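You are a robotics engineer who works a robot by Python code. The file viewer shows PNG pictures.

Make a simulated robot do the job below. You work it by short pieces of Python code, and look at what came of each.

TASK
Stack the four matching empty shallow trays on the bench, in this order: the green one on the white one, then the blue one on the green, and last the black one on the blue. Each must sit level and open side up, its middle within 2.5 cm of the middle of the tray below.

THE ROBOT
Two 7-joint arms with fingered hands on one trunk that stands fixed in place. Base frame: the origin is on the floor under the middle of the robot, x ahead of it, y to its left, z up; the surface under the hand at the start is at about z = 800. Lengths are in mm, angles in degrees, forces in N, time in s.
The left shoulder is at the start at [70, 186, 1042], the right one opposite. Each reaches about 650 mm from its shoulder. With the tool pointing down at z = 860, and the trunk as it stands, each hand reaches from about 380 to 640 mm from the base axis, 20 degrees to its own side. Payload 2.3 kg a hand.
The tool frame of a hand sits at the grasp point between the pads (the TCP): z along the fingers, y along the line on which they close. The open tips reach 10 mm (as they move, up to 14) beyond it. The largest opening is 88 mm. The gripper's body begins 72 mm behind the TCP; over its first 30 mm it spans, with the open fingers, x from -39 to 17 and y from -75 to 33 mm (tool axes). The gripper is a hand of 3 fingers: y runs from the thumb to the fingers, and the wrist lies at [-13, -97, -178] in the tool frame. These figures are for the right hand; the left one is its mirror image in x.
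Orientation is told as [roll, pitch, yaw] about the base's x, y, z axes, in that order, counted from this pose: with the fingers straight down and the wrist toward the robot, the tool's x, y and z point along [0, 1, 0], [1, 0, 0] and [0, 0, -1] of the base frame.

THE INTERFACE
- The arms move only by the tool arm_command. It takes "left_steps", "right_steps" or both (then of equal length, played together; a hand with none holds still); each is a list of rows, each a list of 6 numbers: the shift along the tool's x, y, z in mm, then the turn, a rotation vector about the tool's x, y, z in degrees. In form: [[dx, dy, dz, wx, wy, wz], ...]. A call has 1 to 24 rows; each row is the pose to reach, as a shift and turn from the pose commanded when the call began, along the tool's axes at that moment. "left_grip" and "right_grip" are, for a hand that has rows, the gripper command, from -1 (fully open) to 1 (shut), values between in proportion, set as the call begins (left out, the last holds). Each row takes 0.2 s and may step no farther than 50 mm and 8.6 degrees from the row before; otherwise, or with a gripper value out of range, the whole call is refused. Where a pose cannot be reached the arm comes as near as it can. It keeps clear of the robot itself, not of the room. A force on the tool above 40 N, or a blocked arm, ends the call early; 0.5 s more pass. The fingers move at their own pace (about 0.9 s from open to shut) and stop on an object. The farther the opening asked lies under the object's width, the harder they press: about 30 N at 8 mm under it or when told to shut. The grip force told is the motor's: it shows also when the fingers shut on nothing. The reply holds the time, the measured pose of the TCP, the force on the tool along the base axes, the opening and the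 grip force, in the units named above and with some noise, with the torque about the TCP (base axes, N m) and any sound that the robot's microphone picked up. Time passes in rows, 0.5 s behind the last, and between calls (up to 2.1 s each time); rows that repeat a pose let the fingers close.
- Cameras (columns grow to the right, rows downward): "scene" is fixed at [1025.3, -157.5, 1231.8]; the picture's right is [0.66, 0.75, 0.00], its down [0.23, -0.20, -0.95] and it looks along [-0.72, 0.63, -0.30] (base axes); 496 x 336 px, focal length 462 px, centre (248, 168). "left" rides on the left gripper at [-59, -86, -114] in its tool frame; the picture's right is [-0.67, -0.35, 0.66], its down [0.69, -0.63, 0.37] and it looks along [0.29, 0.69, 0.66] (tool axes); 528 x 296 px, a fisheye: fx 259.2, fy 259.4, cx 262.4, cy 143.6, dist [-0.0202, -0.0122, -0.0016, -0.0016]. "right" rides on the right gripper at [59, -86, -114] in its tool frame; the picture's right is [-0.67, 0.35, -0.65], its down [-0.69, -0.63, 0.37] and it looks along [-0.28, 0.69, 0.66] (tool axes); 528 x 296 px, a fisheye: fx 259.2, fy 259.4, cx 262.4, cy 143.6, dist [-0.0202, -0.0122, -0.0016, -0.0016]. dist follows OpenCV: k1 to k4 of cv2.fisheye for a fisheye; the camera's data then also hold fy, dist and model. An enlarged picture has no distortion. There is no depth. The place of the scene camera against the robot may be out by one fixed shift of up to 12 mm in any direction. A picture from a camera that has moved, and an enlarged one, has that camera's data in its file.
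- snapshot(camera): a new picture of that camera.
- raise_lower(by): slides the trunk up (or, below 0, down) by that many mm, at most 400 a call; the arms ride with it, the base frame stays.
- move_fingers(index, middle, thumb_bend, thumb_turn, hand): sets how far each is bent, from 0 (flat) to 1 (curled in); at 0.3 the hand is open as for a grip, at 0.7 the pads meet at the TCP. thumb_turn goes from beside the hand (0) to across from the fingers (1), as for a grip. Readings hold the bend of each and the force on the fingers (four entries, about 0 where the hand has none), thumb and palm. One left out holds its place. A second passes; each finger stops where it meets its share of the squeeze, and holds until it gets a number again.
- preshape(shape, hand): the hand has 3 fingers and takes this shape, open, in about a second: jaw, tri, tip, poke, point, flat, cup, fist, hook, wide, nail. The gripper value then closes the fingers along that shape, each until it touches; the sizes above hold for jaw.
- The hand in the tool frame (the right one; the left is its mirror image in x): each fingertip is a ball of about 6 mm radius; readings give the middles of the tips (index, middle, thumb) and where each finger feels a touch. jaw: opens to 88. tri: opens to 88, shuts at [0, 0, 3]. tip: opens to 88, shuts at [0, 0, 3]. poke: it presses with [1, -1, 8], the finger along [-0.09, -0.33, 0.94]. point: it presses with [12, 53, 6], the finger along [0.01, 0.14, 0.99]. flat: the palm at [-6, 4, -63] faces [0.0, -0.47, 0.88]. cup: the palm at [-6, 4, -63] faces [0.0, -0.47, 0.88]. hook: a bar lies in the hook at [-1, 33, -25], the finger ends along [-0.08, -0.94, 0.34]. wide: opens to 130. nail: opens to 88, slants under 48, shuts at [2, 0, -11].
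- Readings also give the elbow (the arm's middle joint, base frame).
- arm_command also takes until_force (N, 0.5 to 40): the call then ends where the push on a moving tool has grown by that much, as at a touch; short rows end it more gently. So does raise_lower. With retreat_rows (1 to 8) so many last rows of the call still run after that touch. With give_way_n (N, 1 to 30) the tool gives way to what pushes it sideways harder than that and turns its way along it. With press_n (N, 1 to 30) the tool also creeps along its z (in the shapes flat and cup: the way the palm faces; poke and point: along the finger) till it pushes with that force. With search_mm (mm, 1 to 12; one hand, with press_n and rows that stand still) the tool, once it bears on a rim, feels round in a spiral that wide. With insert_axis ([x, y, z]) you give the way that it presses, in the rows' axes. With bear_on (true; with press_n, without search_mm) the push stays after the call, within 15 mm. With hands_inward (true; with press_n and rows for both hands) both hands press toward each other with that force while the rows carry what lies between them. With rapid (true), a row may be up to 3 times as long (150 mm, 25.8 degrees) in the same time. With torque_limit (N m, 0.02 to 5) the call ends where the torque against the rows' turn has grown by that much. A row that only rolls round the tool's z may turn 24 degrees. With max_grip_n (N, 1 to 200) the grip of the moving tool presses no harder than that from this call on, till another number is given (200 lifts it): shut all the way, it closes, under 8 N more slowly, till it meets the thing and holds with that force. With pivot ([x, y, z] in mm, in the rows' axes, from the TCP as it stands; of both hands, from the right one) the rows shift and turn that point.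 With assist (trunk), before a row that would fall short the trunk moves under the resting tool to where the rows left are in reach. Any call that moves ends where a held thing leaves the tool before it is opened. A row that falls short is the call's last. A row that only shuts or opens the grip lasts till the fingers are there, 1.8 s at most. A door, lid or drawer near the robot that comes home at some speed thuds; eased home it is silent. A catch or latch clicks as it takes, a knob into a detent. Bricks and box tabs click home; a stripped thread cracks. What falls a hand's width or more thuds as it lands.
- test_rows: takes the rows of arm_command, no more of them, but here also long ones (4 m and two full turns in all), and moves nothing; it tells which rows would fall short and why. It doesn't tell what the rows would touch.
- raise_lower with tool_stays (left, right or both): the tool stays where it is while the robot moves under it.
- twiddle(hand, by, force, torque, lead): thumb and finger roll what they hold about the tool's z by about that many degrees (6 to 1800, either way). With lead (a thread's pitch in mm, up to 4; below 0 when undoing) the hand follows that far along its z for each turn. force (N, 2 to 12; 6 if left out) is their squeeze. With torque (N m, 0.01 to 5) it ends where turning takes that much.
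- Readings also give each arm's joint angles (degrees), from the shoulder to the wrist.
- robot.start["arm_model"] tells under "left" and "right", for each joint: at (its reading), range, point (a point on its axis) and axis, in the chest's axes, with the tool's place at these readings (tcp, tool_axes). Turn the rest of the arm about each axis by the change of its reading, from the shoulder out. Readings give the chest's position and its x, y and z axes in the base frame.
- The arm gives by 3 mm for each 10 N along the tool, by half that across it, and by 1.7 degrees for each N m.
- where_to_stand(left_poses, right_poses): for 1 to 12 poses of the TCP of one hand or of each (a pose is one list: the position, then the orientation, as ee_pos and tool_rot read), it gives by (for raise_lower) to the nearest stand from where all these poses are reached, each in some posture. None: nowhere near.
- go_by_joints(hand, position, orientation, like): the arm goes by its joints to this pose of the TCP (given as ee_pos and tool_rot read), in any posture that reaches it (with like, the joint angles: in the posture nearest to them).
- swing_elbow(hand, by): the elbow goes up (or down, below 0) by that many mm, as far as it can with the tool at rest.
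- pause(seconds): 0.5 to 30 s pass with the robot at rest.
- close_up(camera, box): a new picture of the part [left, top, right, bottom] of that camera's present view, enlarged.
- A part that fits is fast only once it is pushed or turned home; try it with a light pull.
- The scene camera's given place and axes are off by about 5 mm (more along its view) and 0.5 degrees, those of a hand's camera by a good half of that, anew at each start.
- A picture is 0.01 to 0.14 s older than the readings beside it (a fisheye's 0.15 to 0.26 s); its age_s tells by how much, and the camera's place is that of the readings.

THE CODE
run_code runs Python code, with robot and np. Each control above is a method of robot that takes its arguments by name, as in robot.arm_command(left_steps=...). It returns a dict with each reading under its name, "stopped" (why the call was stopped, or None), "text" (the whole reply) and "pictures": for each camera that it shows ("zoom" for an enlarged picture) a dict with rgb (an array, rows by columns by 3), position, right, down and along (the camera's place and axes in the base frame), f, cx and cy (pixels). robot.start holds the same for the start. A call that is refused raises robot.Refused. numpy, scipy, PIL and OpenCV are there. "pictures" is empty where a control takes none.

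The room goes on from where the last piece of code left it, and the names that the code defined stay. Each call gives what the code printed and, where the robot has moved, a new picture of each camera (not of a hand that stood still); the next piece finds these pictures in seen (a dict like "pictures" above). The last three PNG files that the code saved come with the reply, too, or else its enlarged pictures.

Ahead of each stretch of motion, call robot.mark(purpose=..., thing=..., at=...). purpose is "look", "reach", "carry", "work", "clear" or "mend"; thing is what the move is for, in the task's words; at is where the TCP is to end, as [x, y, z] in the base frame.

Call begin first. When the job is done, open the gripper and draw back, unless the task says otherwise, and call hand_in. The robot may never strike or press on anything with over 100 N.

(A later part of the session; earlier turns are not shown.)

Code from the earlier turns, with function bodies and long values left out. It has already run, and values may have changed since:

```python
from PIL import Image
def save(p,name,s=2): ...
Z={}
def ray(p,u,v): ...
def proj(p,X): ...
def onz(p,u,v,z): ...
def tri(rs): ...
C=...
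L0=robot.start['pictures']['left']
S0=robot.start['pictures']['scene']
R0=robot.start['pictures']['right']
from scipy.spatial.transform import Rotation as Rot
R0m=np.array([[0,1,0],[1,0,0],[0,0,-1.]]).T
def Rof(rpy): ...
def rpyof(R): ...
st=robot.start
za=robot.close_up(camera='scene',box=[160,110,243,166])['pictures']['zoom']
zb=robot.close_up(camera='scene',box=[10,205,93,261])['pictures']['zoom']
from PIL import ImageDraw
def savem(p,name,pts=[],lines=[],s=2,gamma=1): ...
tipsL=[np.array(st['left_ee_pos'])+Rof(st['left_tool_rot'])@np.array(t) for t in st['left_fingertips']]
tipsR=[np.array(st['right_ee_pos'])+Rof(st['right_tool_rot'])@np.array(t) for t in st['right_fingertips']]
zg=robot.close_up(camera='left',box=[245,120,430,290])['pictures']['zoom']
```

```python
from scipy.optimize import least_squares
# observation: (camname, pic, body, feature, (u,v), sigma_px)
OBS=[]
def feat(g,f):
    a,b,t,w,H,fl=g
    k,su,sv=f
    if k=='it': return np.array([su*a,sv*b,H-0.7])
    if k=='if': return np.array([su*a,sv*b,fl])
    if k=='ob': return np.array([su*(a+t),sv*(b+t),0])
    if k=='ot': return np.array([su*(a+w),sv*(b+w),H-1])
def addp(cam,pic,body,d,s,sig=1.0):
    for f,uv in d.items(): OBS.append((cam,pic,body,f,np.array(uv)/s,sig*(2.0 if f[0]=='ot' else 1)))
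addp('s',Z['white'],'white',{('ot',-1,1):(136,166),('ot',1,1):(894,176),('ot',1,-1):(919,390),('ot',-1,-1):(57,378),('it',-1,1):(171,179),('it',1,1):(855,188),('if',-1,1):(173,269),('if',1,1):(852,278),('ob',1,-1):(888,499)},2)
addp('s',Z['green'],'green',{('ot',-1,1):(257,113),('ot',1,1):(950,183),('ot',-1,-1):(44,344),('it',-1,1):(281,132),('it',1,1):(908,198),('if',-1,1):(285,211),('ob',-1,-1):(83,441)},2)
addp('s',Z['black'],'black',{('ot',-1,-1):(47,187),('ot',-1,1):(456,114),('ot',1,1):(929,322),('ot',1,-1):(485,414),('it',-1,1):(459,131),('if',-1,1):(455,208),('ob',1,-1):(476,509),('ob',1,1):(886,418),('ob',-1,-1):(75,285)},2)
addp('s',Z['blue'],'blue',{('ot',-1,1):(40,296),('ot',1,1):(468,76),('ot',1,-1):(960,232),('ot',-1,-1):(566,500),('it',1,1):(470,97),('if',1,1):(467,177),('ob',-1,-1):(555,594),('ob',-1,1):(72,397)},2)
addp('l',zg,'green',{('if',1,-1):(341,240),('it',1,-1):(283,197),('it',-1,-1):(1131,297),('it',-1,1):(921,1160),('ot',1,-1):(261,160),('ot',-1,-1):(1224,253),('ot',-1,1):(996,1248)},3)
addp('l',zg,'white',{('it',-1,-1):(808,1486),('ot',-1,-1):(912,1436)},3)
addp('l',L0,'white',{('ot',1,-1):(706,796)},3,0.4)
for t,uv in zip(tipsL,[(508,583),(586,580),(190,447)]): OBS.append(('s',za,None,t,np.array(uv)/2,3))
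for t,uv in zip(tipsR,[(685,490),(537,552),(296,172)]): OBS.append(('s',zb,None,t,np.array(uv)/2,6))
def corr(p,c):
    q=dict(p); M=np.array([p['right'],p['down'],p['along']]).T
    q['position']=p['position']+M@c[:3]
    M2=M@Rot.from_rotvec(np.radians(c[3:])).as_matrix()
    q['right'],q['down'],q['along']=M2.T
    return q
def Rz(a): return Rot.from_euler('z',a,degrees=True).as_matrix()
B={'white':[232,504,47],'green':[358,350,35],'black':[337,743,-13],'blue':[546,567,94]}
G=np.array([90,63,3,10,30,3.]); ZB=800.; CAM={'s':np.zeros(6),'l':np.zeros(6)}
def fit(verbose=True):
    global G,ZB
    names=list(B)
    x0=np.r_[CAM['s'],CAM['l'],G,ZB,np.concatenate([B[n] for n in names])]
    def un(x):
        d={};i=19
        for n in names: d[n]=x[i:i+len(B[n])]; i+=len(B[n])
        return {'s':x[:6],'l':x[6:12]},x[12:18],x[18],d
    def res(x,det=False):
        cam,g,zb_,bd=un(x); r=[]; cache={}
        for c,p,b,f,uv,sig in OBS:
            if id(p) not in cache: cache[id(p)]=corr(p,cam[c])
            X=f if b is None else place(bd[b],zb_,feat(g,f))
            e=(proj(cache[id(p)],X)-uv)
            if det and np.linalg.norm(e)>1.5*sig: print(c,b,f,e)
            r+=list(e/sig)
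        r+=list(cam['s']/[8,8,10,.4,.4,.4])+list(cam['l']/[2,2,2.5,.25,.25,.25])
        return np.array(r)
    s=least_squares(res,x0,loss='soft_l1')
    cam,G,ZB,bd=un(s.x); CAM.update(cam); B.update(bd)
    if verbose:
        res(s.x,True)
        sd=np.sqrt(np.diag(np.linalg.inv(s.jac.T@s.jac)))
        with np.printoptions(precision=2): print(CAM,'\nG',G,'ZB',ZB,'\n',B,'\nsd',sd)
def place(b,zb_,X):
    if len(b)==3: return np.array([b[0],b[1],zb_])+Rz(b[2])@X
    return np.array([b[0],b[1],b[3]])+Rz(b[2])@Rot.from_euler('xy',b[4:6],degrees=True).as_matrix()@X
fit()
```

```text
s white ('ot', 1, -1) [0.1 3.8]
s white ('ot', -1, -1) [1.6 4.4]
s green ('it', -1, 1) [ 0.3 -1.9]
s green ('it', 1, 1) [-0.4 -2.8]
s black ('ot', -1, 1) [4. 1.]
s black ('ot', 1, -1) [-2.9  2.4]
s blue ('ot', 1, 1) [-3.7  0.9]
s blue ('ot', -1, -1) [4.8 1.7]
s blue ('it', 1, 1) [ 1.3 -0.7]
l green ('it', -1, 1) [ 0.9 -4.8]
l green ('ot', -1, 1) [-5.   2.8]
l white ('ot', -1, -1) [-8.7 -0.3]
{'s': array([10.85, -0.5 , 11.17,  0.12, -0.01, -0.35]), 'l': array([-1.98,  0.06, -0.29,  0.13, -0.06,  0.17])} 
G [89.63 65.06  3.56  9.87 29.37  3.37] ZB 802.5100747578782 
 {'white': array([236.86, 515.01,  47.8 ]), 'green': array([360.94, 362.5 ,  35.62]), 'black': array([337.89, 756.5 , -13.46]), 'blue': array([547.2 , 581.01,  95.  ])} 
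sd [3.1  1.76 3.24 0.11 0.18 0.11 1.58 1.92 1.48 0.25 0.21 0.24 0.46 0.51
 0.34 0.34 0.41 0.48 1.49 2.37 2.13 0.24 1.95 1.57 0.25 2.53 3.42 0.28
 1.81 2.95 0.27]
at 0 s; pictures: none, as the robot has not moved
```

```python
AM=st['arm_model']['left']
Pj=np.array(AM['point']);Aj=np.array(AM['axis']);Aj=Aj/np.linalg.norm(Aj,axis=1)[:,None];q0=np.array(AM['at']);RG=np.array(AM['range'])
CH=np.array(st['chest position']);CA=np.array(st['chest axes']).T
def fk(q,dz=0,full=False):
    R=np.eye(3);t=np.zeros(3);pts=[]
    for i in range(7):
        pts.append(R@Pj[i]+t)
        Ri=Rot.from_rotvec(Aj[i]*np.radians(q[i]-q0[i])).as_matrix()
        t=t+R@(Pj[i]-Ri@Pj[i]);R=R@Ri
    p=CH+[0,0,dz]+CA@(R@np.array(AM['tcp'])+t); Rt=CA@R@np.array(AM['tool_axes']).T
    if full: return p,Rt,[CH+[0,0,dz]+CA@x for x in pts]
    return p,Rt
print(fk(q0,full=True))
def ik(p,R,qs=q0,dz=0,w=0.01):
    def r(q):
        a,b=fk(q,dz); return np.r_[a-p,3*np.degrees(Rot.from_matrix(b@R.T).as_rotvec()),w*(q-qs)]
    s=least_squares(r,np.clip(qs,RG[:,0]+3.1,RG[:,1]-3.1),bounds=(RG[:,0]+3,RG[:,1]-3))
    return s.x,np.linalg.norm(s.fun[:6])
def Rg(yaw,tilt=0,roll=0):
    # tilt>0: fingers point forward (thumb lower); roll about the pinch line
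    return Rz(yaw)@Rot.from_euler('x',roll,degrees=True).as_matrix()@Rot.from_euler('y',-tilt,degrees=True).as_matrix()@R0m
def wall(n,ang,z):
    b=B[n]; d=66.5 if ang%180==90 else 91.5
    y=b[2]+ang
    return np.array([b[0]-d*np.cos(np.radians(y)),b[1]-d*np.sin(np.radians(y)),z]),y
for n,ang,z in [('green',90,820),('green',0,820),('green',-90,820),('white',90,850),('white',90,910),('white',0,850),('white',-90,880),('blue',-90,820),('blue',0,820),('black',90,820),('black',0,820)]:
    p,y=wall(n,ang,z); print(n,ang,p,round(y))
    for tilt,roll in [(0,0),(10,0),(20,0),(10,15),(10,-15),(20,15),(20,-15)]:
        R=Rg(y,tilt,roll); w=p+R@[13,-97,-178]
        q,e=ik(p,R)
        print('   ',tilt,roll,'wrist',w,'d',round(np.linalg.norm((w-[70,186,1042])[:2])),'err',round(e,1),q.round())
```

```text
(array([293.9, 342.6, 988.8]), array([[-0.,  1.,  0.],
       [ 1.,  0.,  0.],
       [ 0.,  0., -1.]]), [array([  70.2,  132.4, 1040.8]), array([  70.2,  186.1, 1040.8]), array([  98.4,  171.6, 1101.6]), array([ 172.5,  159.3, 1244.9]), array([ 188.7,  227.6, 1231.7]), array([ 196.5,  355.2, 1166.3]), array([ 229.7,  355.2, 1122.6])])
green 90 [399.7 308.4 820. ] 126
    0 0 wrist [445.6 222.  998. ] d 377 err 0.0 [117.  -6. -18.  74. -15. -65. 128.]
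    10 0 wrist [462.7 198.1 978.5] d 393 err 0.0 [109. -10. -21.  64. -16. -75. 130.]
    20 0 wrist [477.6 177.3 954.1] d 408 err 0.0 [100. -12. -24.  51. -18. -87. 131.]
    10 15 wrist [496.4 222.2 976.4] d 428 err 0.0 [ 98.   0. -16.  36. -18. -97. 115.]
    10 -15 wrist [429.8 174.5 969.7] d 360 err 0.0 [113. -20. -24.  80. -16. -59. 145.]
    20 15 wrist [506.2 197.8 952.9] d 436 err 1.8 [  84.    0.  -14.   13.  -28. -112.  112.]
    20 -15 wrist [449.8 157.3 946.2] d 381 err 0.0 [105. -20. -26.  67. -19. -74. 148.]
green 0 [286.6 309.2 820. ] 36
    0 0 wrist [200.1 263.3 998. ] d 151 err 25.0 [122. -19. -47. 141. -45.  48.  75.]
    10 0 wrist [176.2 246.1 978.5] d 122 err 45.1 [119. -19. -44. 141. -31.  50.  66.]
    20 0 wrist [155.4 231.2 954.1] d 97 err 60.0 [103.  56.  24. 141.  12. 104. -36.]
    10 15 wrist [200.4 212.4 976.4] d 133 err 33.3 [130. -20. -17. 141.  30.  32.  10.]
    10 -15 wrist [152.6 279.1 969.7] d 124 err 37.8 [126.  19. -46. 141. -42.  71.  44.]
    20 15 wrist [175.9 202.7 952.9] d 107 err 42.9 [119.   6.   6. 141.  50.  80. -11.]
    20 -15 wrist [135.5 259.1 946.2] d 98 err 46.1 [120.  45. -34. 141. -38.  92.  14.]
green -90 [322.2 416.6 820. ] -54
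    0 0 wrist [276.3 503.  998. ] d 378 err 0.0 [ 121.   36.  -50.   74. -117.   79.   35.]
    10 0 wrist [259.1 526.9 978.5] d 390 err 0.0 [ 118.   44.  -46.   66. -115.   87.   34.]
    20 0 wrist [244.2 547.7 954.1] d 401 err 0.0 [ 110.   52.  -40.   56. -111.   97.   35.]
    10 15 wrist [225.4 502.8 976.4] d 353 err 0.0 [ 133.   46.  -48.   84. -116.   72.   14.]
    10 -15 wrist [292.1 550.5 969.7] d 427 err 0.0 [  96.   47.  -44.   37. -106.  105.   58.]
    20 15 wrist [215.7 527.2 952.9] d 371 err 0.0 [ 128.   55.  -43.   73. -118.   83.   15.]
    20 -15 wrist [272.1 567.7 946.2] d 432 err 0.1 [ 80.  55. -35.  19. -92. 112.  65.]
white 90 [286.1 470.3 850. ] 138
    0 0 wrist [ 349.3  395.6 1028. ] d 349 err 0.0 [130.  18. -36.  88. -25. -52. 118.]
    10 0 wrist [ 371.1  375.8 1008.5] d 356 err 0.0 [122.  12. -36.  84. -24. -57. 121.]
    20 0 wrist [390.  358.6 984.1] d 364 err 0.0 [113.   7. -38.  79. -24. -63. 124.]
    10 15 wrist [ 398.9  406.5 1006.4] d 396 err 0.0 [115.  21. -32.  64. -23. -76. 106.]
    10 -15 wrist [343.8 345.7 999.7] d 317 err 0.0 [122.   2. -40. 100. -26. -39. 139.]
    20 15 wrist [413.6 384.6 982.9] d 397 err 0.0 [109.  16. -33.  62. -25. -79. 108.]
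    20 -15 wrist [367.  333.2 976.2] d 331 err 0.0 [113.  -2. -41.  93. -24. -49. 141.]
white 90 [286.1 470.3 910. ] 138
    0 0 wrist [ 349.3  395.6 1088. ] d 349 err 0.0 [139.  14. -40.  86. -24. -60. 111.]
    10 0 wrist [ 371.1  375.8 1068.5] d 356 err 0.0 [131.   9. -41.  84. -24. -63. 114.]
    20 0 wrist [ 390.   358.6 1044.1] d 364 err 0.0 [123.   4. -42.  82. -24. -67. 117.]
    10 15 wrist [ 398.9  406.5 1066.4] d 396 err 0.0 [124.  18. -37.  65. -24. -82. 100.]
    10 -15 wrist [ 343.8  345.7 1059.7] d 317 err 0.0 [132.  -1. -44. 100. -25. -46. 130.]
    20 15 wrist [ 413.6  384.6 1042.9] d 397 err 0.0 [118.  13. -38.  64. -25. -83. 102.]
    20 -15 wrist [ 367.   333.2 1036.2] d 331 err 0.0 [123.  -4. -45.  95. -24. -53. 133.]
white 0 [175.4 447.2 850. ] 48
    0 0 wrist [ 100.6  384.1 1028. ] d 200 err 0.0 [133.  22. -80. 138. -60.  62.  50.]
    10 0 wrist [  80.8  362.3 1008.5] d 177 err 8.3 [132.  29. -80. 141. -52.  74.  39.]
    20 0 wrist [ 63.7 343.3 984.1] d 157 err 17.6 [133.  41. -79. 141. -47.  89.  28.]
    10 15 wrist [ 111.6  334.4 1006.4] d 154 err 25.6 [118.  16. -75. 141. -43.  68.  43.]
    10 -15 wrist [ 50.8 389.5 999.7] d 204 err 0.0 [149.  39. -88. 136. -64.  73.  42.]
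    20 15 wrist [ 89.7 319.7 982.9] d 135 err 36.4 [123.  33. -73. 141. -37.  86.  24.]
    20 -15 wrist [ 38.3 366.3 976.2] d 183 err 0.0 [149.  47. -88. 140. -56.  86.  30.]
white -90 [187.6 559.7 880. ] -42
    0 0 wrist [ 124.5  634.5 1058. ] d 452 err 6.2 [ 127.   78.  -68.   12. -118.  108.   56.]
    10 0 wrist [ 102.7  654.2 1038.5] d 469 err 18.1 [ 134.   82.  -67.   12. -119.  110.   55.]
    20 0 wrist [  83.7  671.4 1014.1] d 486 err 30.0 [ 154.   86.  -74.   12. -125.  112.   55.]
    10 15 wrist [  74.8  623.5 1036.4] d 438 err 0.0 [ 157.   76.  -87.   30. -119.  103.   36.]
    10 -15 wrist [ 129.9  684.3 1029.7] d 502 err 41.4 [ 128.   80.  -57.   12. -128.  112.   65.]
    20 15 wrist [  60.1  645.4 1012.9] d 459 err 11.9 [ 162.   88.  -95.   12. -108.  112.   43.]
    20 -15 wrist [ 106.7  696.8 1006.2] d 512 err 49.9 [ 154.   86.  -57.   12. -144.  112.   68.]
blue -90 [481.  575.2 820. ] 5
    0 0 wrist [383.2 579.7 998. ] d 503 err 42.9 [ 85.  46. -56.  12. -84.  50. 115.]
    10 0 wrist [353.9 577.1 978.5] d 483 err 31.6 [ 82.  48. -50.  12. -75.  48. 105.]
    20 0 wrist [328.4 574.9 954.1] d 467 err 23.3 [ 77.  50. -44.  12. -63.  48.  94.]
    10 15 wrist [357.5 535.8 976.4] d 453 err 11.1 [ 82.  45. -50.  12. -81.  41. 100.]
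    10 -15 wrist [350.3 617.5 969.7] d 515 err 52.2 [ 81.  51. -46.  12. -73.  54. 111.]
    20 15 wrist [331.4 539.9 952.9] d 440 err 4.7 [ 78.  48. -39.  12. -70.  42.  83.]
    20 -15 wrist [325.4 609.  946.2] d 494 err 41.8 [ 76.  52. -39.  12. -64.  53. 103.]
blue 0 [555.2 489.9 820. ] 95
    0 0 wrist [550.7 392.1 998. ] d 523 err 56.2 [ 88.  22. -26.  12. -12. -54.  82.]
    10 0 wrist [553.3 362.8 978.5] d 515 err 52.2 [ 86.  18. -33.  12. -15. -54.  89.]
    20 0 wrist [555.5 337.3 954.1] d 509 err 50.6 [ 83.  15. -45.  12. -13. -55.  96.]
    10 15 wrist [594.6 366.4 976.4] d 555 err 77.1 [ 87.  18. -23.  12. -27. -59.  81.]
    10 -15 wrist [512.8 359.2 969.7] d 476 err 27.9 [ 85.  20. -27.  12. -22. -48. 101.]
    20 15 wrist [590.5 340.3 952.9] d 543 err 71.8 [ 83.  14. -43.  12. -16. -58.  84.]
    20 -15 wrist [521.4 334.3 946.2] d 475 err 30.3 [ 82.  16. -35.  12. -25. -51. 110.]
black 90 [322.4 691.8 820. ] 77
    0 0 wrist [287.2 600.5 998. ] d 468 err 26.5 [ 85.  49. -72.  31. -90.  38. 169.]
    10 0 wrist [280.3 571.9 978.5] d 439 err 9.3 [ 83.  45. -71.  35. -90.  30. 169.]
    20 0 wrist [274.4 547.  954.1] d 415 err 0.0 [104.  52. -32.  45. -70.  -5.  98.]
    10 15 wrist [320.7 562.2 976.4] d 452 err 23.9 [ 79.  38. -81.  40. -90.  31. 169.]
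    10 -15 wrist [240.9 581.3 969.7] d 431 err 0.0 [ 89.  55. -53.  31. -93.  27. 162.]
    20 15 wrist [308.6 538.8 952.9] d 426 err 0.1 [ 96.  51. -20.  33. -56. -22.  69.]
    20 -15 wrist [241.1 555.  946.2] d 407 err 0.0 [ 97.  49. -47.  50. -46.  16. 104.]
black 0 [248.9 777.8 820. ] -13
    0 0 wrist [157.6 813.  998. ] d 633 err 127.0 [ 77.  76. -48.  12. -77.  59.  71.]
    10 0 wrist [129.  819.9 978.5] d 637 err 130.1 [ 67.  77. -43.  12. -63.  62.  68.]
    20 0 wrist [104.1 825.8 954.1] d 641 err 134.3 [ 54.  78. -34.  12. -50.  64.  66.]
    10 15 wrist [119.3 779.5 976.4] d 596 err 105.8 [ 61.  76. -41.  12. -55.  58.  57.]
    10 -15 wrist [138.4 859.3 969.7] d 677 err 155.6 [ 72.  78. -39.  12. -74.  65.  79.]
    20 15 wrist [ 95.9 791.6 952.9] d 606 err 113.8 [ 50.  77. -33.  12. -45.  62.  54.]
    20 -15 wrist [112.  859.1 946.2] d 674 err 156.0 [ 56.  79. -33.  12. -55.  67.  79.]
at 0 s; pictures: none, as the robot has not moved
```

```python
from scipy.spatial.transform import Slerp
cur=st
def pose(r=None):
    r=r or cur
    return np.array(r['left_ee_pos'],float),Rof(r['left_tool_rot'])
CMD=list(pose())
def rows_from(poses,base=None):
    p0,Rb=base or CMD
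    return [list(map(float,np.r_[Rb.T@(p-p0),np.degrees(Rot.from_matrix(Rb.T@R).as_rotvec())])) for p,R in poses]
def seg(pa,Ra,pb,Rb,n,ease=False):
    s=Slerp([0,1],Rot.from_matrix([Ra,Rb])); out=[]
    for i in range(1,n+1):
        t=i/n
        if ease: t=t*t*(3-2*t)
        out.append((pa+(pb-pa)*t,s(t).as_matrix()))
    return out
pg,yg=wall('green',90,820); Rgr=Rg(yg,15)
pre=pg+[0,0,55]
print(robot.test_rows(left_steps=rows_from(seg(*CMD,pre,Rgr,18)))['text'])
qpre,e=ik(pre,Rgr); print(qpre,e)
for t in np.linspace(0,1,11):
    p,R,pts=fk(q0+(qpre-q0)*t,full=True); print(round(t,1),p,rpyof(R),'cam',p+R@[-59,-86,-114],'elbow',pts[3])
print([onz(corr(S0,CAM['s']),u/3,v/3,802) for u,v in [(590,470),(255,1008)]])
for n,ang,tl,rl in [('blue',-90,25,15),('blue',-90,30,10),('blue',-90,20,20),('black',90,15,0),('black',90,20,0)]:
    p,y=wall(n,ang,820)
    print(n,tl,rl,robot.where_to_stand(left_poses=[list(map(float,np.r_[p,rpyof(Rg(y,tl,rl))]))])['text'])
```

```text
left hand would fall short: row 7, 8, 9, 10, 11, 12, 13, 14, 15, 16, 17, 18 (row 7: the arm would meet the robot's body; short by 9.0 mm and 7.0 degrees; another posture of the arm reaches the last pose; with assist the robot looks for a place from which the rows are in reach)
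left fingertips at the last pose, as now bent (base frame): [[375.0, 349.0, 886.0], [362.0, 342.0, 885.0], [426.0, 268.0, 862.0]]
[114.  -13.2 -24.7  62.1 -15.8 -84.2 125.1] 0.01740354401689105
0.0 [293.9 342.6 988.8] [ 0.  -0.2  0. ] cam [ 207.6  283.5 1102.5] elbow [ 172.5  159.3 1244.9]
0.1 [336.2 390.2 994.9] [10.1 -3.5  9.7] cam [ 258.6  297.7 1091.3] elbow [ 188.4  158.3 1236. ]
0.2 [ 377.3  425.7 1006.9] [ 16.6 -10.3  19.2] cam [ 311.1  308.4 1082.5] elbow [ 203.4  157.1 1225.9]
0.3 [ 413.6  448.4 1018.9] [ 18.7 -18.6  29. ] cam [ 362.3  314.2 1075.8] elbow [ 217.5  155.8 1214.7]
0.4 [ 441.7  459.4 1025.4] [ 16.3 -26.5  40.6] cam [ 409.5  315.  1070.1] elbow [ 230.6  154.3 1202.4]
0.5 [ 459.7  460.3 1022.2] [  9.8 -31.9  54.9] cam [ 450.   311.8 1063.6] elbow [ 242.6  152.7 1189.2]
0.6 [ 466.8  452.  1007. ] [  1.2 -33.3  71.2] cam [ 481.9  305.6 1054. ] elbow [ 253.4  151.1 1175.2]
0.7 [463.2 433.8 980.2] [ -5.9 -30.5  87.5] cam [ 504.2  297.1 1039.5] elbow [ 263.   149.2 1160.5]
0.8 [449.9 404.2 944.9] [ -8.9 -25.  101.9] cam [ 516.5  286.1 1018.9] elbow [ 271.3  147.3 1145.2]
0.9 [428.1 362.2 907.2] [ -6.8 -19.1 114.5] cam [519.2 271.3 992.6] elbow [ 278.4  145.3 1129.4]
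1.0 [399.7 308.5 875. ] [ -0.  -15.  125.6] cam [513.2 251.3 962.9] elbow [ 284.1  143.3 1113.3]
[array([-205.3,  707.8,  802. ]), array([454. ,  50.9, 802. ])]
blue 25 15 by: None
blue 30 10 by: None
blue 20 20 by: None
black 15 0 by: None
black 20 0 by: -100.0
at 0 s; pictures: scene
```

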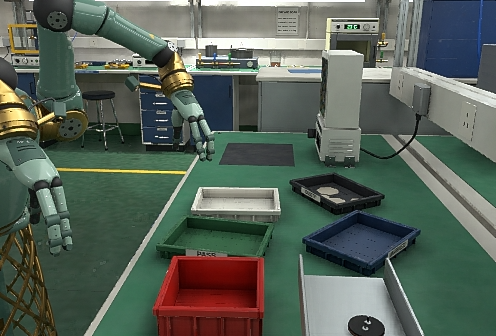

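```python
def P6(p,R): return list(map(float,np.r_[p,rpyof(R)]))
def dW(p,R): return np.linalg.norm((p+R@[13,-97,-178]-[70,186,1042])[:2])
for n,ang,tl,rl,dy in [('black',90,25,0,0),('black',90,15,-10,0),('black',90,15,0,-10),('black',90,17,0,0),('blue',-90,25,20,0),('blue',-90,25,25,0),('blue',-90,30,20,0),('blue',-90,35,15,0),('blue',-90,20,30,0),('blue',-90,25,15,15),('blue',-90,20,15,20),('blue',-90,30,0,25),('blue',-90,30,0,30),('blue',-90,40,0,20),('blue',-90,25,10,20)]:
    p,y=wall(n,ang,820); R=Rg(y+dy,tl,rl)
    print(n,tl,rl,dy,round(dW(p,R)),robot.where_to_stand(left_poses=[P6(p,R)])['text'])
b=B['blue']; pc=place(b,802,np.array([-88,63,18]));print(pc)
for tl in (10,15,20,25):
    R=Rg(b[2]-45,tl); print('corner',tl,round(dW(pc,R)),robot.where_to_stand(left_poses=[P6(pc,R)])['text'])
for off in (20,40,60):
  for tl,rl in [(20,10),(20,20),(25,15)]:
    pc=place(b,802,np.array([-off,66.5,18]));R=Rg(b[2]-90,tl,rl); print('off',off,tl,rl,round(dW(pc,R)),robot.where_to_stand(left_poses=[P6(pc,R)])['text'])
```

```text
black 25 0 0 404 by: -100.0
black 15 -10 0 421 by: None
black 15 0 -10 425 by: None
black 17 0 0 422 by: None
blue 25 20 0 428 by: None
blue 25 25 0 420 by: -100.0
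blue 30 20 0 425 by: None
blue 35 15 0 430 by: None
blue 20 30 0 415 by: -100.0
blue 25 15 15 412 by: -100.0
blue 20 15 20 416 by: -100.0
blue 30 0 25 404 by: -100.0
blue 30 0 30 399 by: -100.0
blue 40 0 20 398 by: -100.0
blue 25 10 20 411 by: -100.0
[492.1 487.8 820. ]
corner 10 394 by: 0.0
corner 15 381 by: -100.0
corner 20 369 by: -100.0
corner 25 359 by: -100.0
off 20 20 10 434 by: None
off 20 20 20 417 by: -100.0
off 20 25 15 420 by: None
off 40 20 10 419 by: -100.0
off 40 20 20 403 by: -100.0
off 40 25 15 406 by: -100.0
off 60 20 10 405 by: -100.0
off 60 20 20 389 by: -100.0
off 60 25 15 391 by: -100.0
at 0 s; pictures: scene
```

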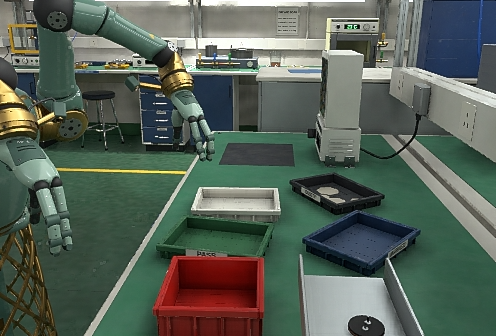

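```python
for n,ang,tl,rl,dy in [('black',90,5,0,0),('black',90,10,0,0),('black',90,15,0,0),('black',90,20,0,0),('blue',-90,20,15,0),('blue',-90,25,15,0),('blue',-90,20,20,0),('blue',-90,20,10,10),('blue',-90,20,0,20)]:
    p,y=wall(n,ang,900); R=Rg(y+dy,tl,rl)
    print(n,tl,rl,dy,round(dW(p,R)),robot.test_rows(left_steps=rows_from([(p,R)]))['text'].split('\n')[0])
zc=robot.close_up(camera='scene',box=[105,35,295,165])['pictures']['zoom']
p,R=pose(); w=p+R@[13,-97,-178]
savem(corr(zc,CAM['s']),'a.png',[p,w,p+R@[-59,-86,-114]]+[w+R@np.array([0,0.608,0.794])*k for k in (25,50,75,100,125)])
print(zc['f'],np.dot(w-zc['position'],zc['along']))
```

```text
black 5 0 0 453 left hand would fall short: row 1 (row 1: joint 7 at its end (1 is at the shoulder); short by 17.0 mm and 4.0 degrees; no clear posture reaches the last pose from here; it does with the tool turned by [29.0, -7.0, 0.0] degrees about the base axes; with assist the robot looks for a place from which the rows are in reach)
black 10 0 0 439 left hand would fall short: row 1 (row 1: joint 7 at its end (1 is at the shoulder); short by 5.0 mm and 1.0 degrees; another posture of the arm reaches the last pose; with assist the robot looks for a place from which the rows are in reach)
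black 15 0 0 427 every row is in reach
black 20 0 0 415 every row is in reach
blue 20 15 0 440 every row is in reach
blue 25 15 0 435 every row is in reach
blue 20 20 0 431 every row is in reach
blue 20 10 10 432 every row is in reach
blue 20 0 20 430 every row is in reach
1193.0 933.2900473486355
at 0 s; pictures: scene, a.png
```

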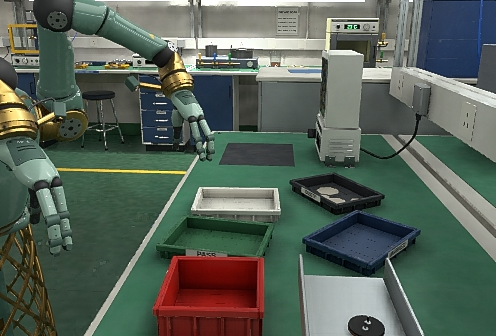

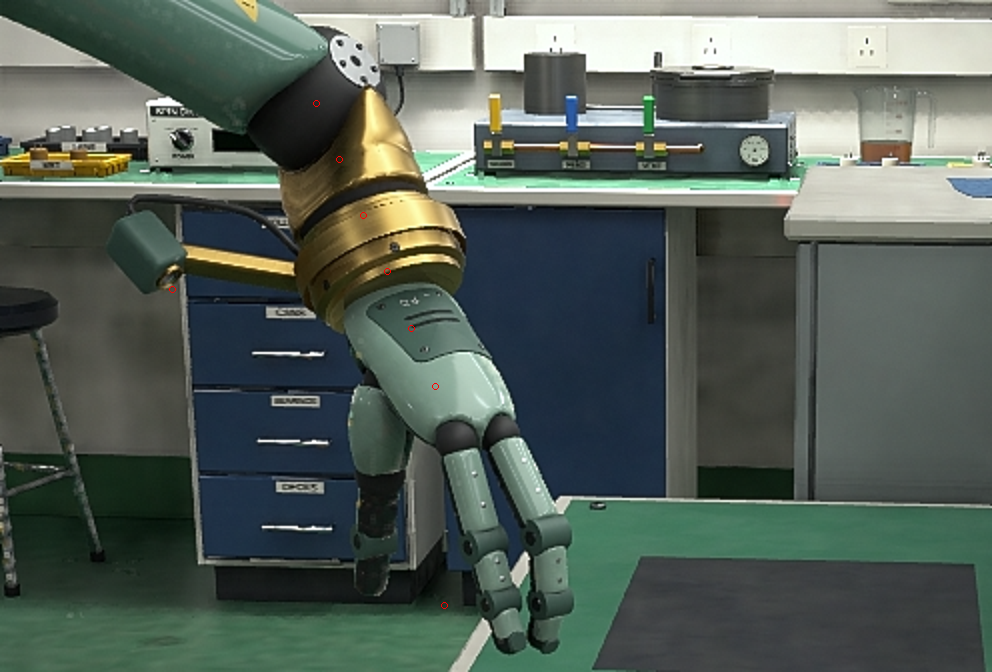

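```python
Sc=corr(S0,CAM['s']);Lc=corr(L0,CAM['l'])
RB=[tri([ray(Sc,518/3,770/3),ray(Lc,1095/3,207/3)])[0],tri([ray(Sc,790/3,772/3),ray(Lc,835/3,268/3)])[0]]
print(RB, [ (x-pg)@Rz(yg)[:,0] for x in RB])
def show(r):
    global cur
    cur=r
    print('t',r['time'],'stop',r['stopped'])
    for k in ['ee_pos','tool_rot','wrist_force','torque','finger_gap','gripper_force','bend','finger forces','fingertips','joint angles','elbow']:
        print(' ',k,r.get('left_'+k))
    for l in r['text'].split('\n'):
        if not l.startswith(('left_','right_','time','chest axes','trunk travel')) or 'touch' in l or 'mean' in l: print('  |',l)
robot.mark(purpose='reach',thing='green tray',at=list(map(float,pg)))
r=robot.go_by_joints(hand='left',position=list(map(float,pre)),orientation=list(map(float,rpyof(Rgr))),like=list(map(float,qpre)))
show(r); CMD=[pre.copy(),Rgr.copy()]
```

```text
[array([429.7, 217.9, 860.4]), array([530. , 324.4, 861.2])] [np.float64(-91.09411831927156), np.float64(-62.93303171374418)]
t 3.8 stop None
  ee_pos [399.6, 308.5, 873.9]
  tool_rot [-0.2, -15.0, 125.5]
  wrist_force [-0.1, -0.2, 0.1]
  torque [0.05, -0.04, -0.02]
  finger_gap 87.6
  gripper_force 0.1
  bend [0.3, 0.3, 0.3, 0.97]
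  finger forces [0.0, 0.0, 0.1, 0.0, 0.1, 0.1]
  fingertips [[-5.4, 48.3, 1.7], [9.0, 50.2, 3.0], [0.0, -50.2, 0.5]]
  joint angles [116.1, -13.3, -22.8, 65.9, -17.3, -82.1, 126.9]
  elbow [281.1, 143.1, 1122.1]
  | chest position: [6.2, 2.4, 1043.3]
at 4 s; pictures: scene, left
```

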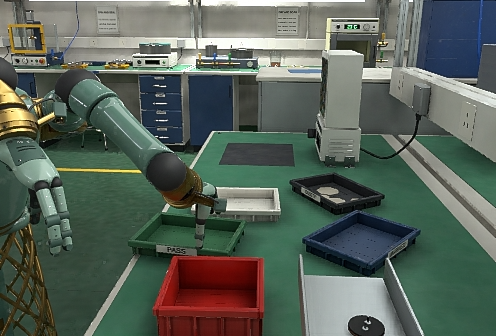

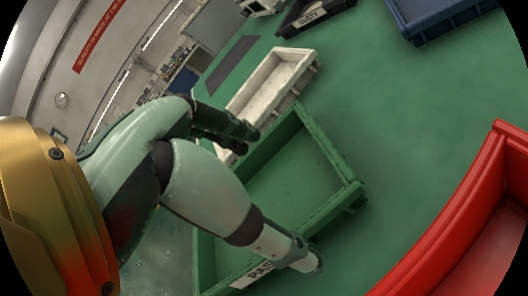

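```python
print(r['text'])
S1=seen['scene'];L1=seen['left']
def tray_lines(n,b=None):
    b=B[n] if b is None else b
    out=[]
    for k in ['ot','it','if']:
        c=[place(b,ZB,feat(G,(k,su,sv))) for su,sv in [(-1,-1),(1,-1),(1,1),(-1,1)]]
        if k!='if': out+=[(c[i],c[(i+1)%4]) for i in range(4)]
    return out
z1=robot.close_up(camera='scene',box=[115,170,295,292])['pictures']['zoom']
savem(corr(z1,CAM['s']),'a.png',lines=tray_lines('green')+tray_lines('white'),s=3)
savem(corr(L1,CAM['l']),'b.png',lines=sum([tray_lines(n) for n in B],[]),s=3)
z2=robot.close_up(camera='left',box=[180,85,385,290])['pictures']['zoom']
savem(z2,'c.png',s=2)
```

```text
time: 3.8
left_ee_pos: [399.6, 308.5, 873.9]
left_tool_rot: [-0.2, -15.0, 125.5]
left_wrist_force: [-0.1, -0.2, 0.1]
left_torque: [0.05, -0.04, -0.02]
left_finger_gap: 87.6
left_gripper_force: 0.1
left_shape: jaw
left_bend: [0.3, 0.3, 0.3, 0.97]
left_finger forces: [0.0, 0.0, 0.1, 0.0, 0.1, 0.1]
left_fingertips: [[-5.4, 48.3, 1.7], [9.0, 50.2, 3.0], [0.0, -50.2, 0.5]]
left_joint angles: [116.1, -13.3, -22.8, 65.9, -17.3, -82.1, 126.9]
left_elbow: [281.1, 143.1, 1122.1]
right_ee_pos: [471.1, 15.1, 981.9]
right_tool_rot: [0.0, 0.2, 0.1]
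right_wrist_force: [1.0, 0.2, -1.0]
right_torque: [-0.01, 0.02, -0.01]
right_finger_gap: 87.2
right_gripper_force: 0.1
right_shape: jaw
right_bend: [0.3, 0.3, 0.3, 0.97]
right_finger forces: [0.0, 0.0, 0.0, 0.0, 0.0, 0.1]
right_fingertips: [[5.0, 48.8, 1.5], [-9.4, 50.2, 2.8], [-0.6, -50.1, 0.9]]
right_joint angles: [131.7, 1.5, 60.6, 77.5, 101.8, 62.7, -108.1]
right_elbow: [249.9, -171.0, 1186.2]
trunk travel left (down, up): [-600.0, 240.0]
chest position: [6.2, 2.4, 1043.3]
chest axes: [[1.0, 0.0, -0.0057], [0.0, 1.0, -0.001], [0.0057, 0.001, 1.0]]
at 4 s; pictures: a.png, b.png, c.png
```

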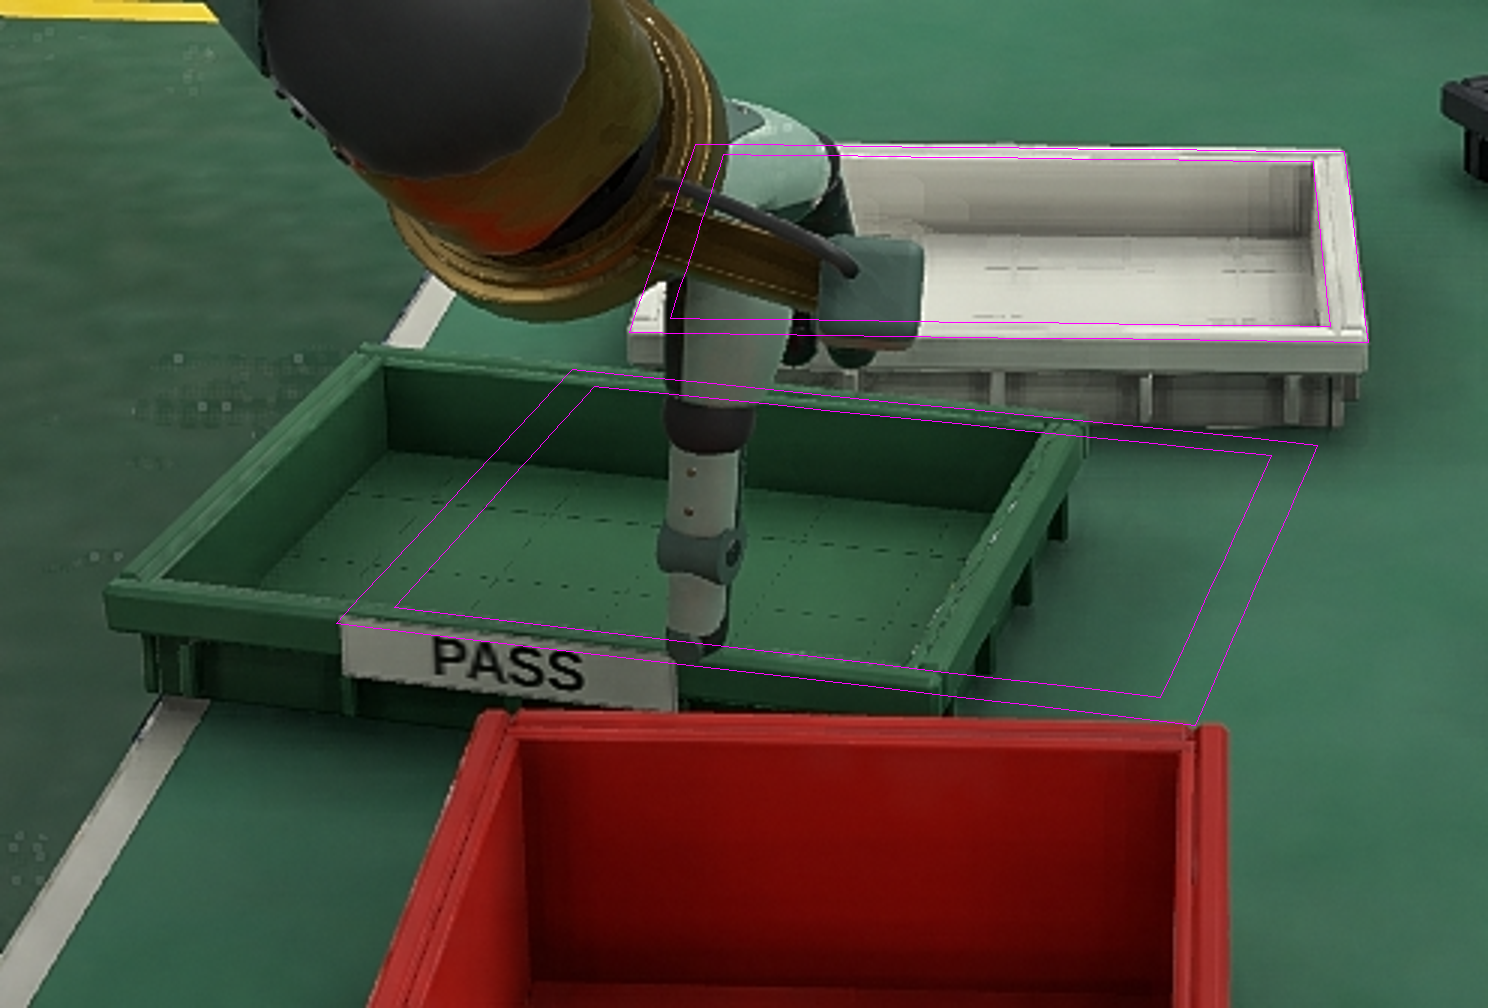

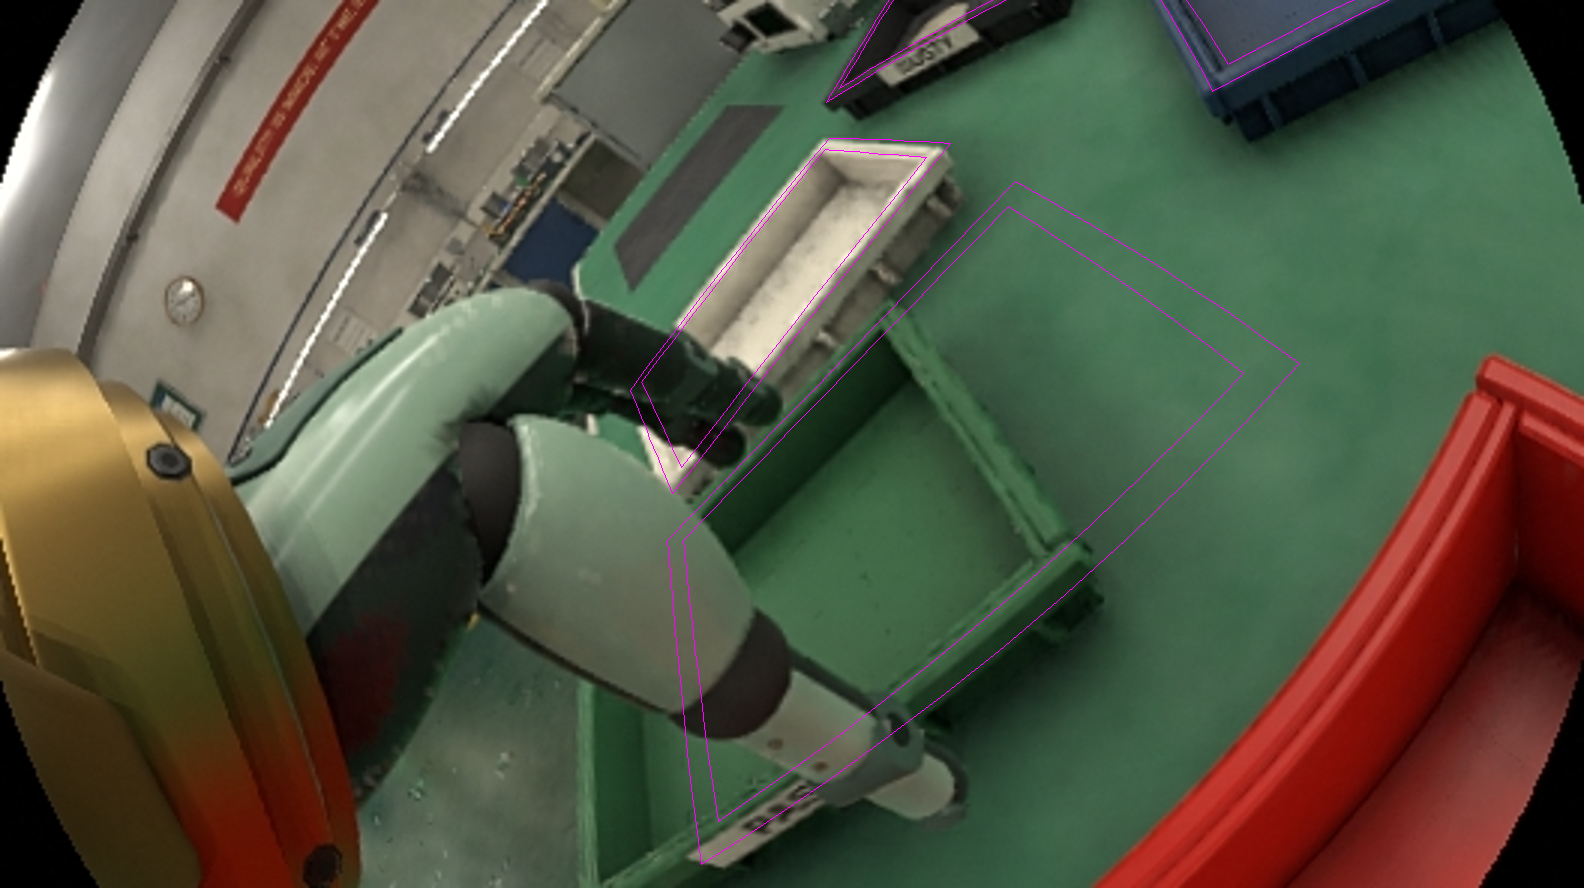

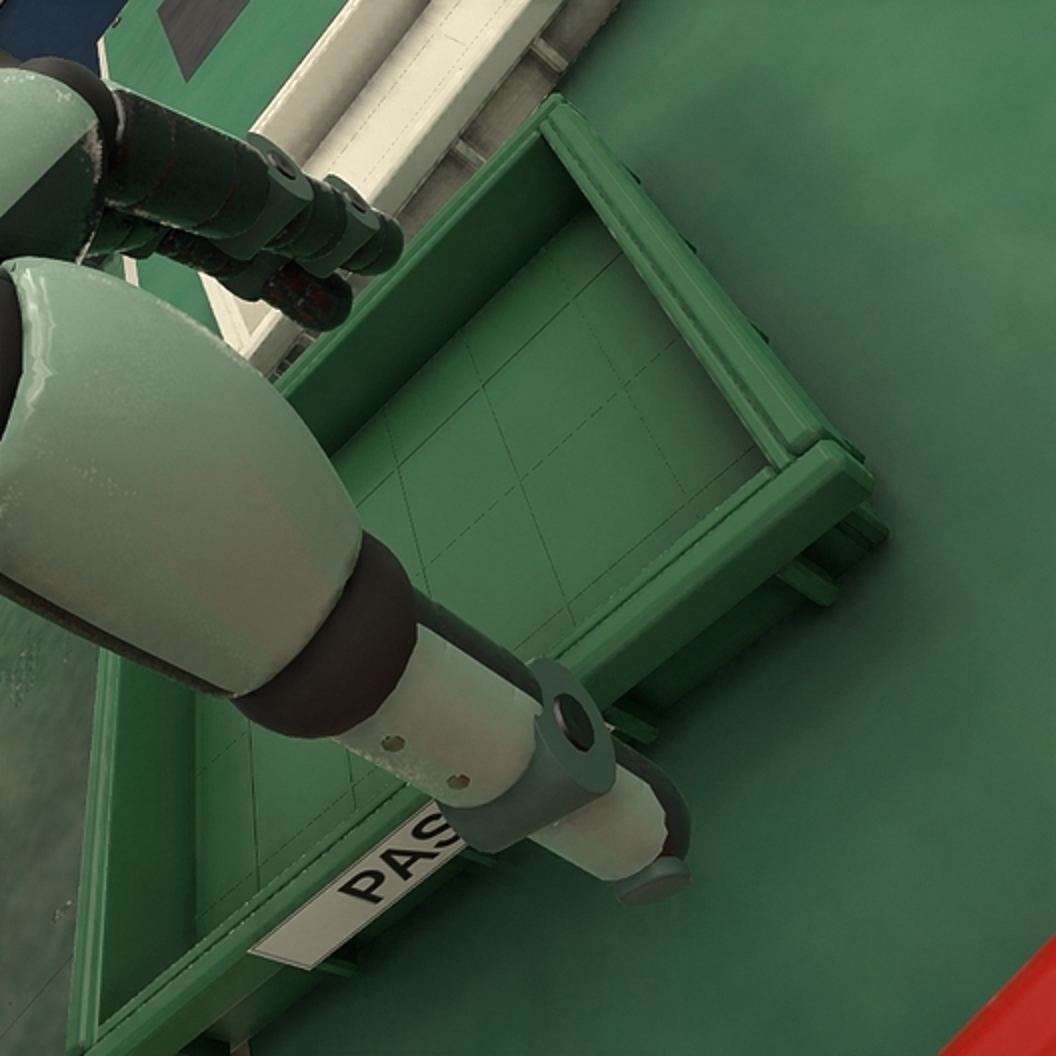

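```python
B['green2']=[318,331,35.6]
addp('s',z1,'green2',{('ot',-1,1):(362,346),('ot',1,1):(1088,420),('ot',-1,-1):(102,586),('it',-1,1):(385,364),('it',1,1):(1044,434),('if',-1,1):(388,449),('ob',-1,-1):(146,691)},3)
addp('l',z2,'green2',{('it',1,1):(541,133),('if',1,1):(588,203),('it',1,-1):(771,467),('ot',1,1):(556,93),('ot',1,-1):(838,441),('it',-1,-1):(100,1022)},2)
addp('l',L1,'white',{('ot',1,1):(828,141),('ot',1,-1):(946,146),('if',1,1):(846,181),('it',1,1):(826,152)},3,0.6)
z3=robot.close_up(camera='left',box=[235,0,375,110])['pictures']['zoom']
z4=robot.close_up(camera='left',box=[370,0,480,70])['pictures']['zoom']
fit()
savem(corr(z3,CAM['l']),'a.png',lines=tray_lines('white')+tray_lines('black'),s=2)
savem(corr(z4,CAM['l']),'b.png',lines=tray_lines('blue'),s=2)
savem(corr(z2,CAM['l']),'c.png',lines=tray_lines('green2'),s=2)
```

```text
s white ('ot', 1, -1) [-0.2  3.8]
s white ('ot', -1, -1) [1.9 5.1]
s green ('it', 1, 1) [-0.5 -2.5]
s black ('ot', -1, 1) [4.  1.3]
s black ('ot', 1, -1) [-3.1  2.6]
s blue ('ot', 1, 1) [-3.6  1. ]
s blue ('ot', -1, -1) [4.5 1.8]
l green ('it', -1, -1) [0.  1.8]
l green ('it', -1, 1) [ 0.6 -4.7]
l green ('ot', -1, 1) [-5.8  2.1]
l white ('ot', -1, -1) [-9.2 -0.3]
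s None [348.7 353.4 985.7] [ 6.3 -1.1]
s None [248.3 344.4 988.6] [ 4.8 -1.1]
s green2 ('it', 1, 1) [-1.2 -2.2]
l green2 ('if', 1, 1) [ 7.8 -8.2]
l green2 ('it', 1, -1) [-1.3 -1.7]
l green2 ('ot', 1, -1) [ 5.6 12.3]
l white ('if', 1, 1) [ 0.9 -0.5]
l white ('it', 1, 1) [-2.1  0.5]
{'s': array([10.38,  0.22, 14.6 ,  0.15, -0.1 , -0.27]), 'l': array([-0.78, -0.79, -1.56,  0.  , -0.  ,  0.2 ])} 
G [89.37 64.96  3.4   9.69 29.17  3.44] ZB 802.5525270684809 
 {'white': array([235.34, 513.37,  47.83]), 'green': array([359.33, 361.1 ,  35.6 ]), 'black': array([336.35, 753.41, -13.4 ]), 'blue': array([545.13, 578.72,  95.01]), 'green2': array([308.22, 328.9 ,  35.58])} 
sd [3.09 1.69 3.03 0.11 0.18 0.11 1.13 0.98 0.98 0.17 0.18 0.19 0.39 0.45
 0.31 0.3  0.38 0.45 1.04 1.14 0.84 0.24 0.71 0.51 0.25 1.84 1.87 0.28
 1.32 1.98 0.27 0.77 0.66 0.31]
at 4 s; pictures: a.png, b.png, c.png
```

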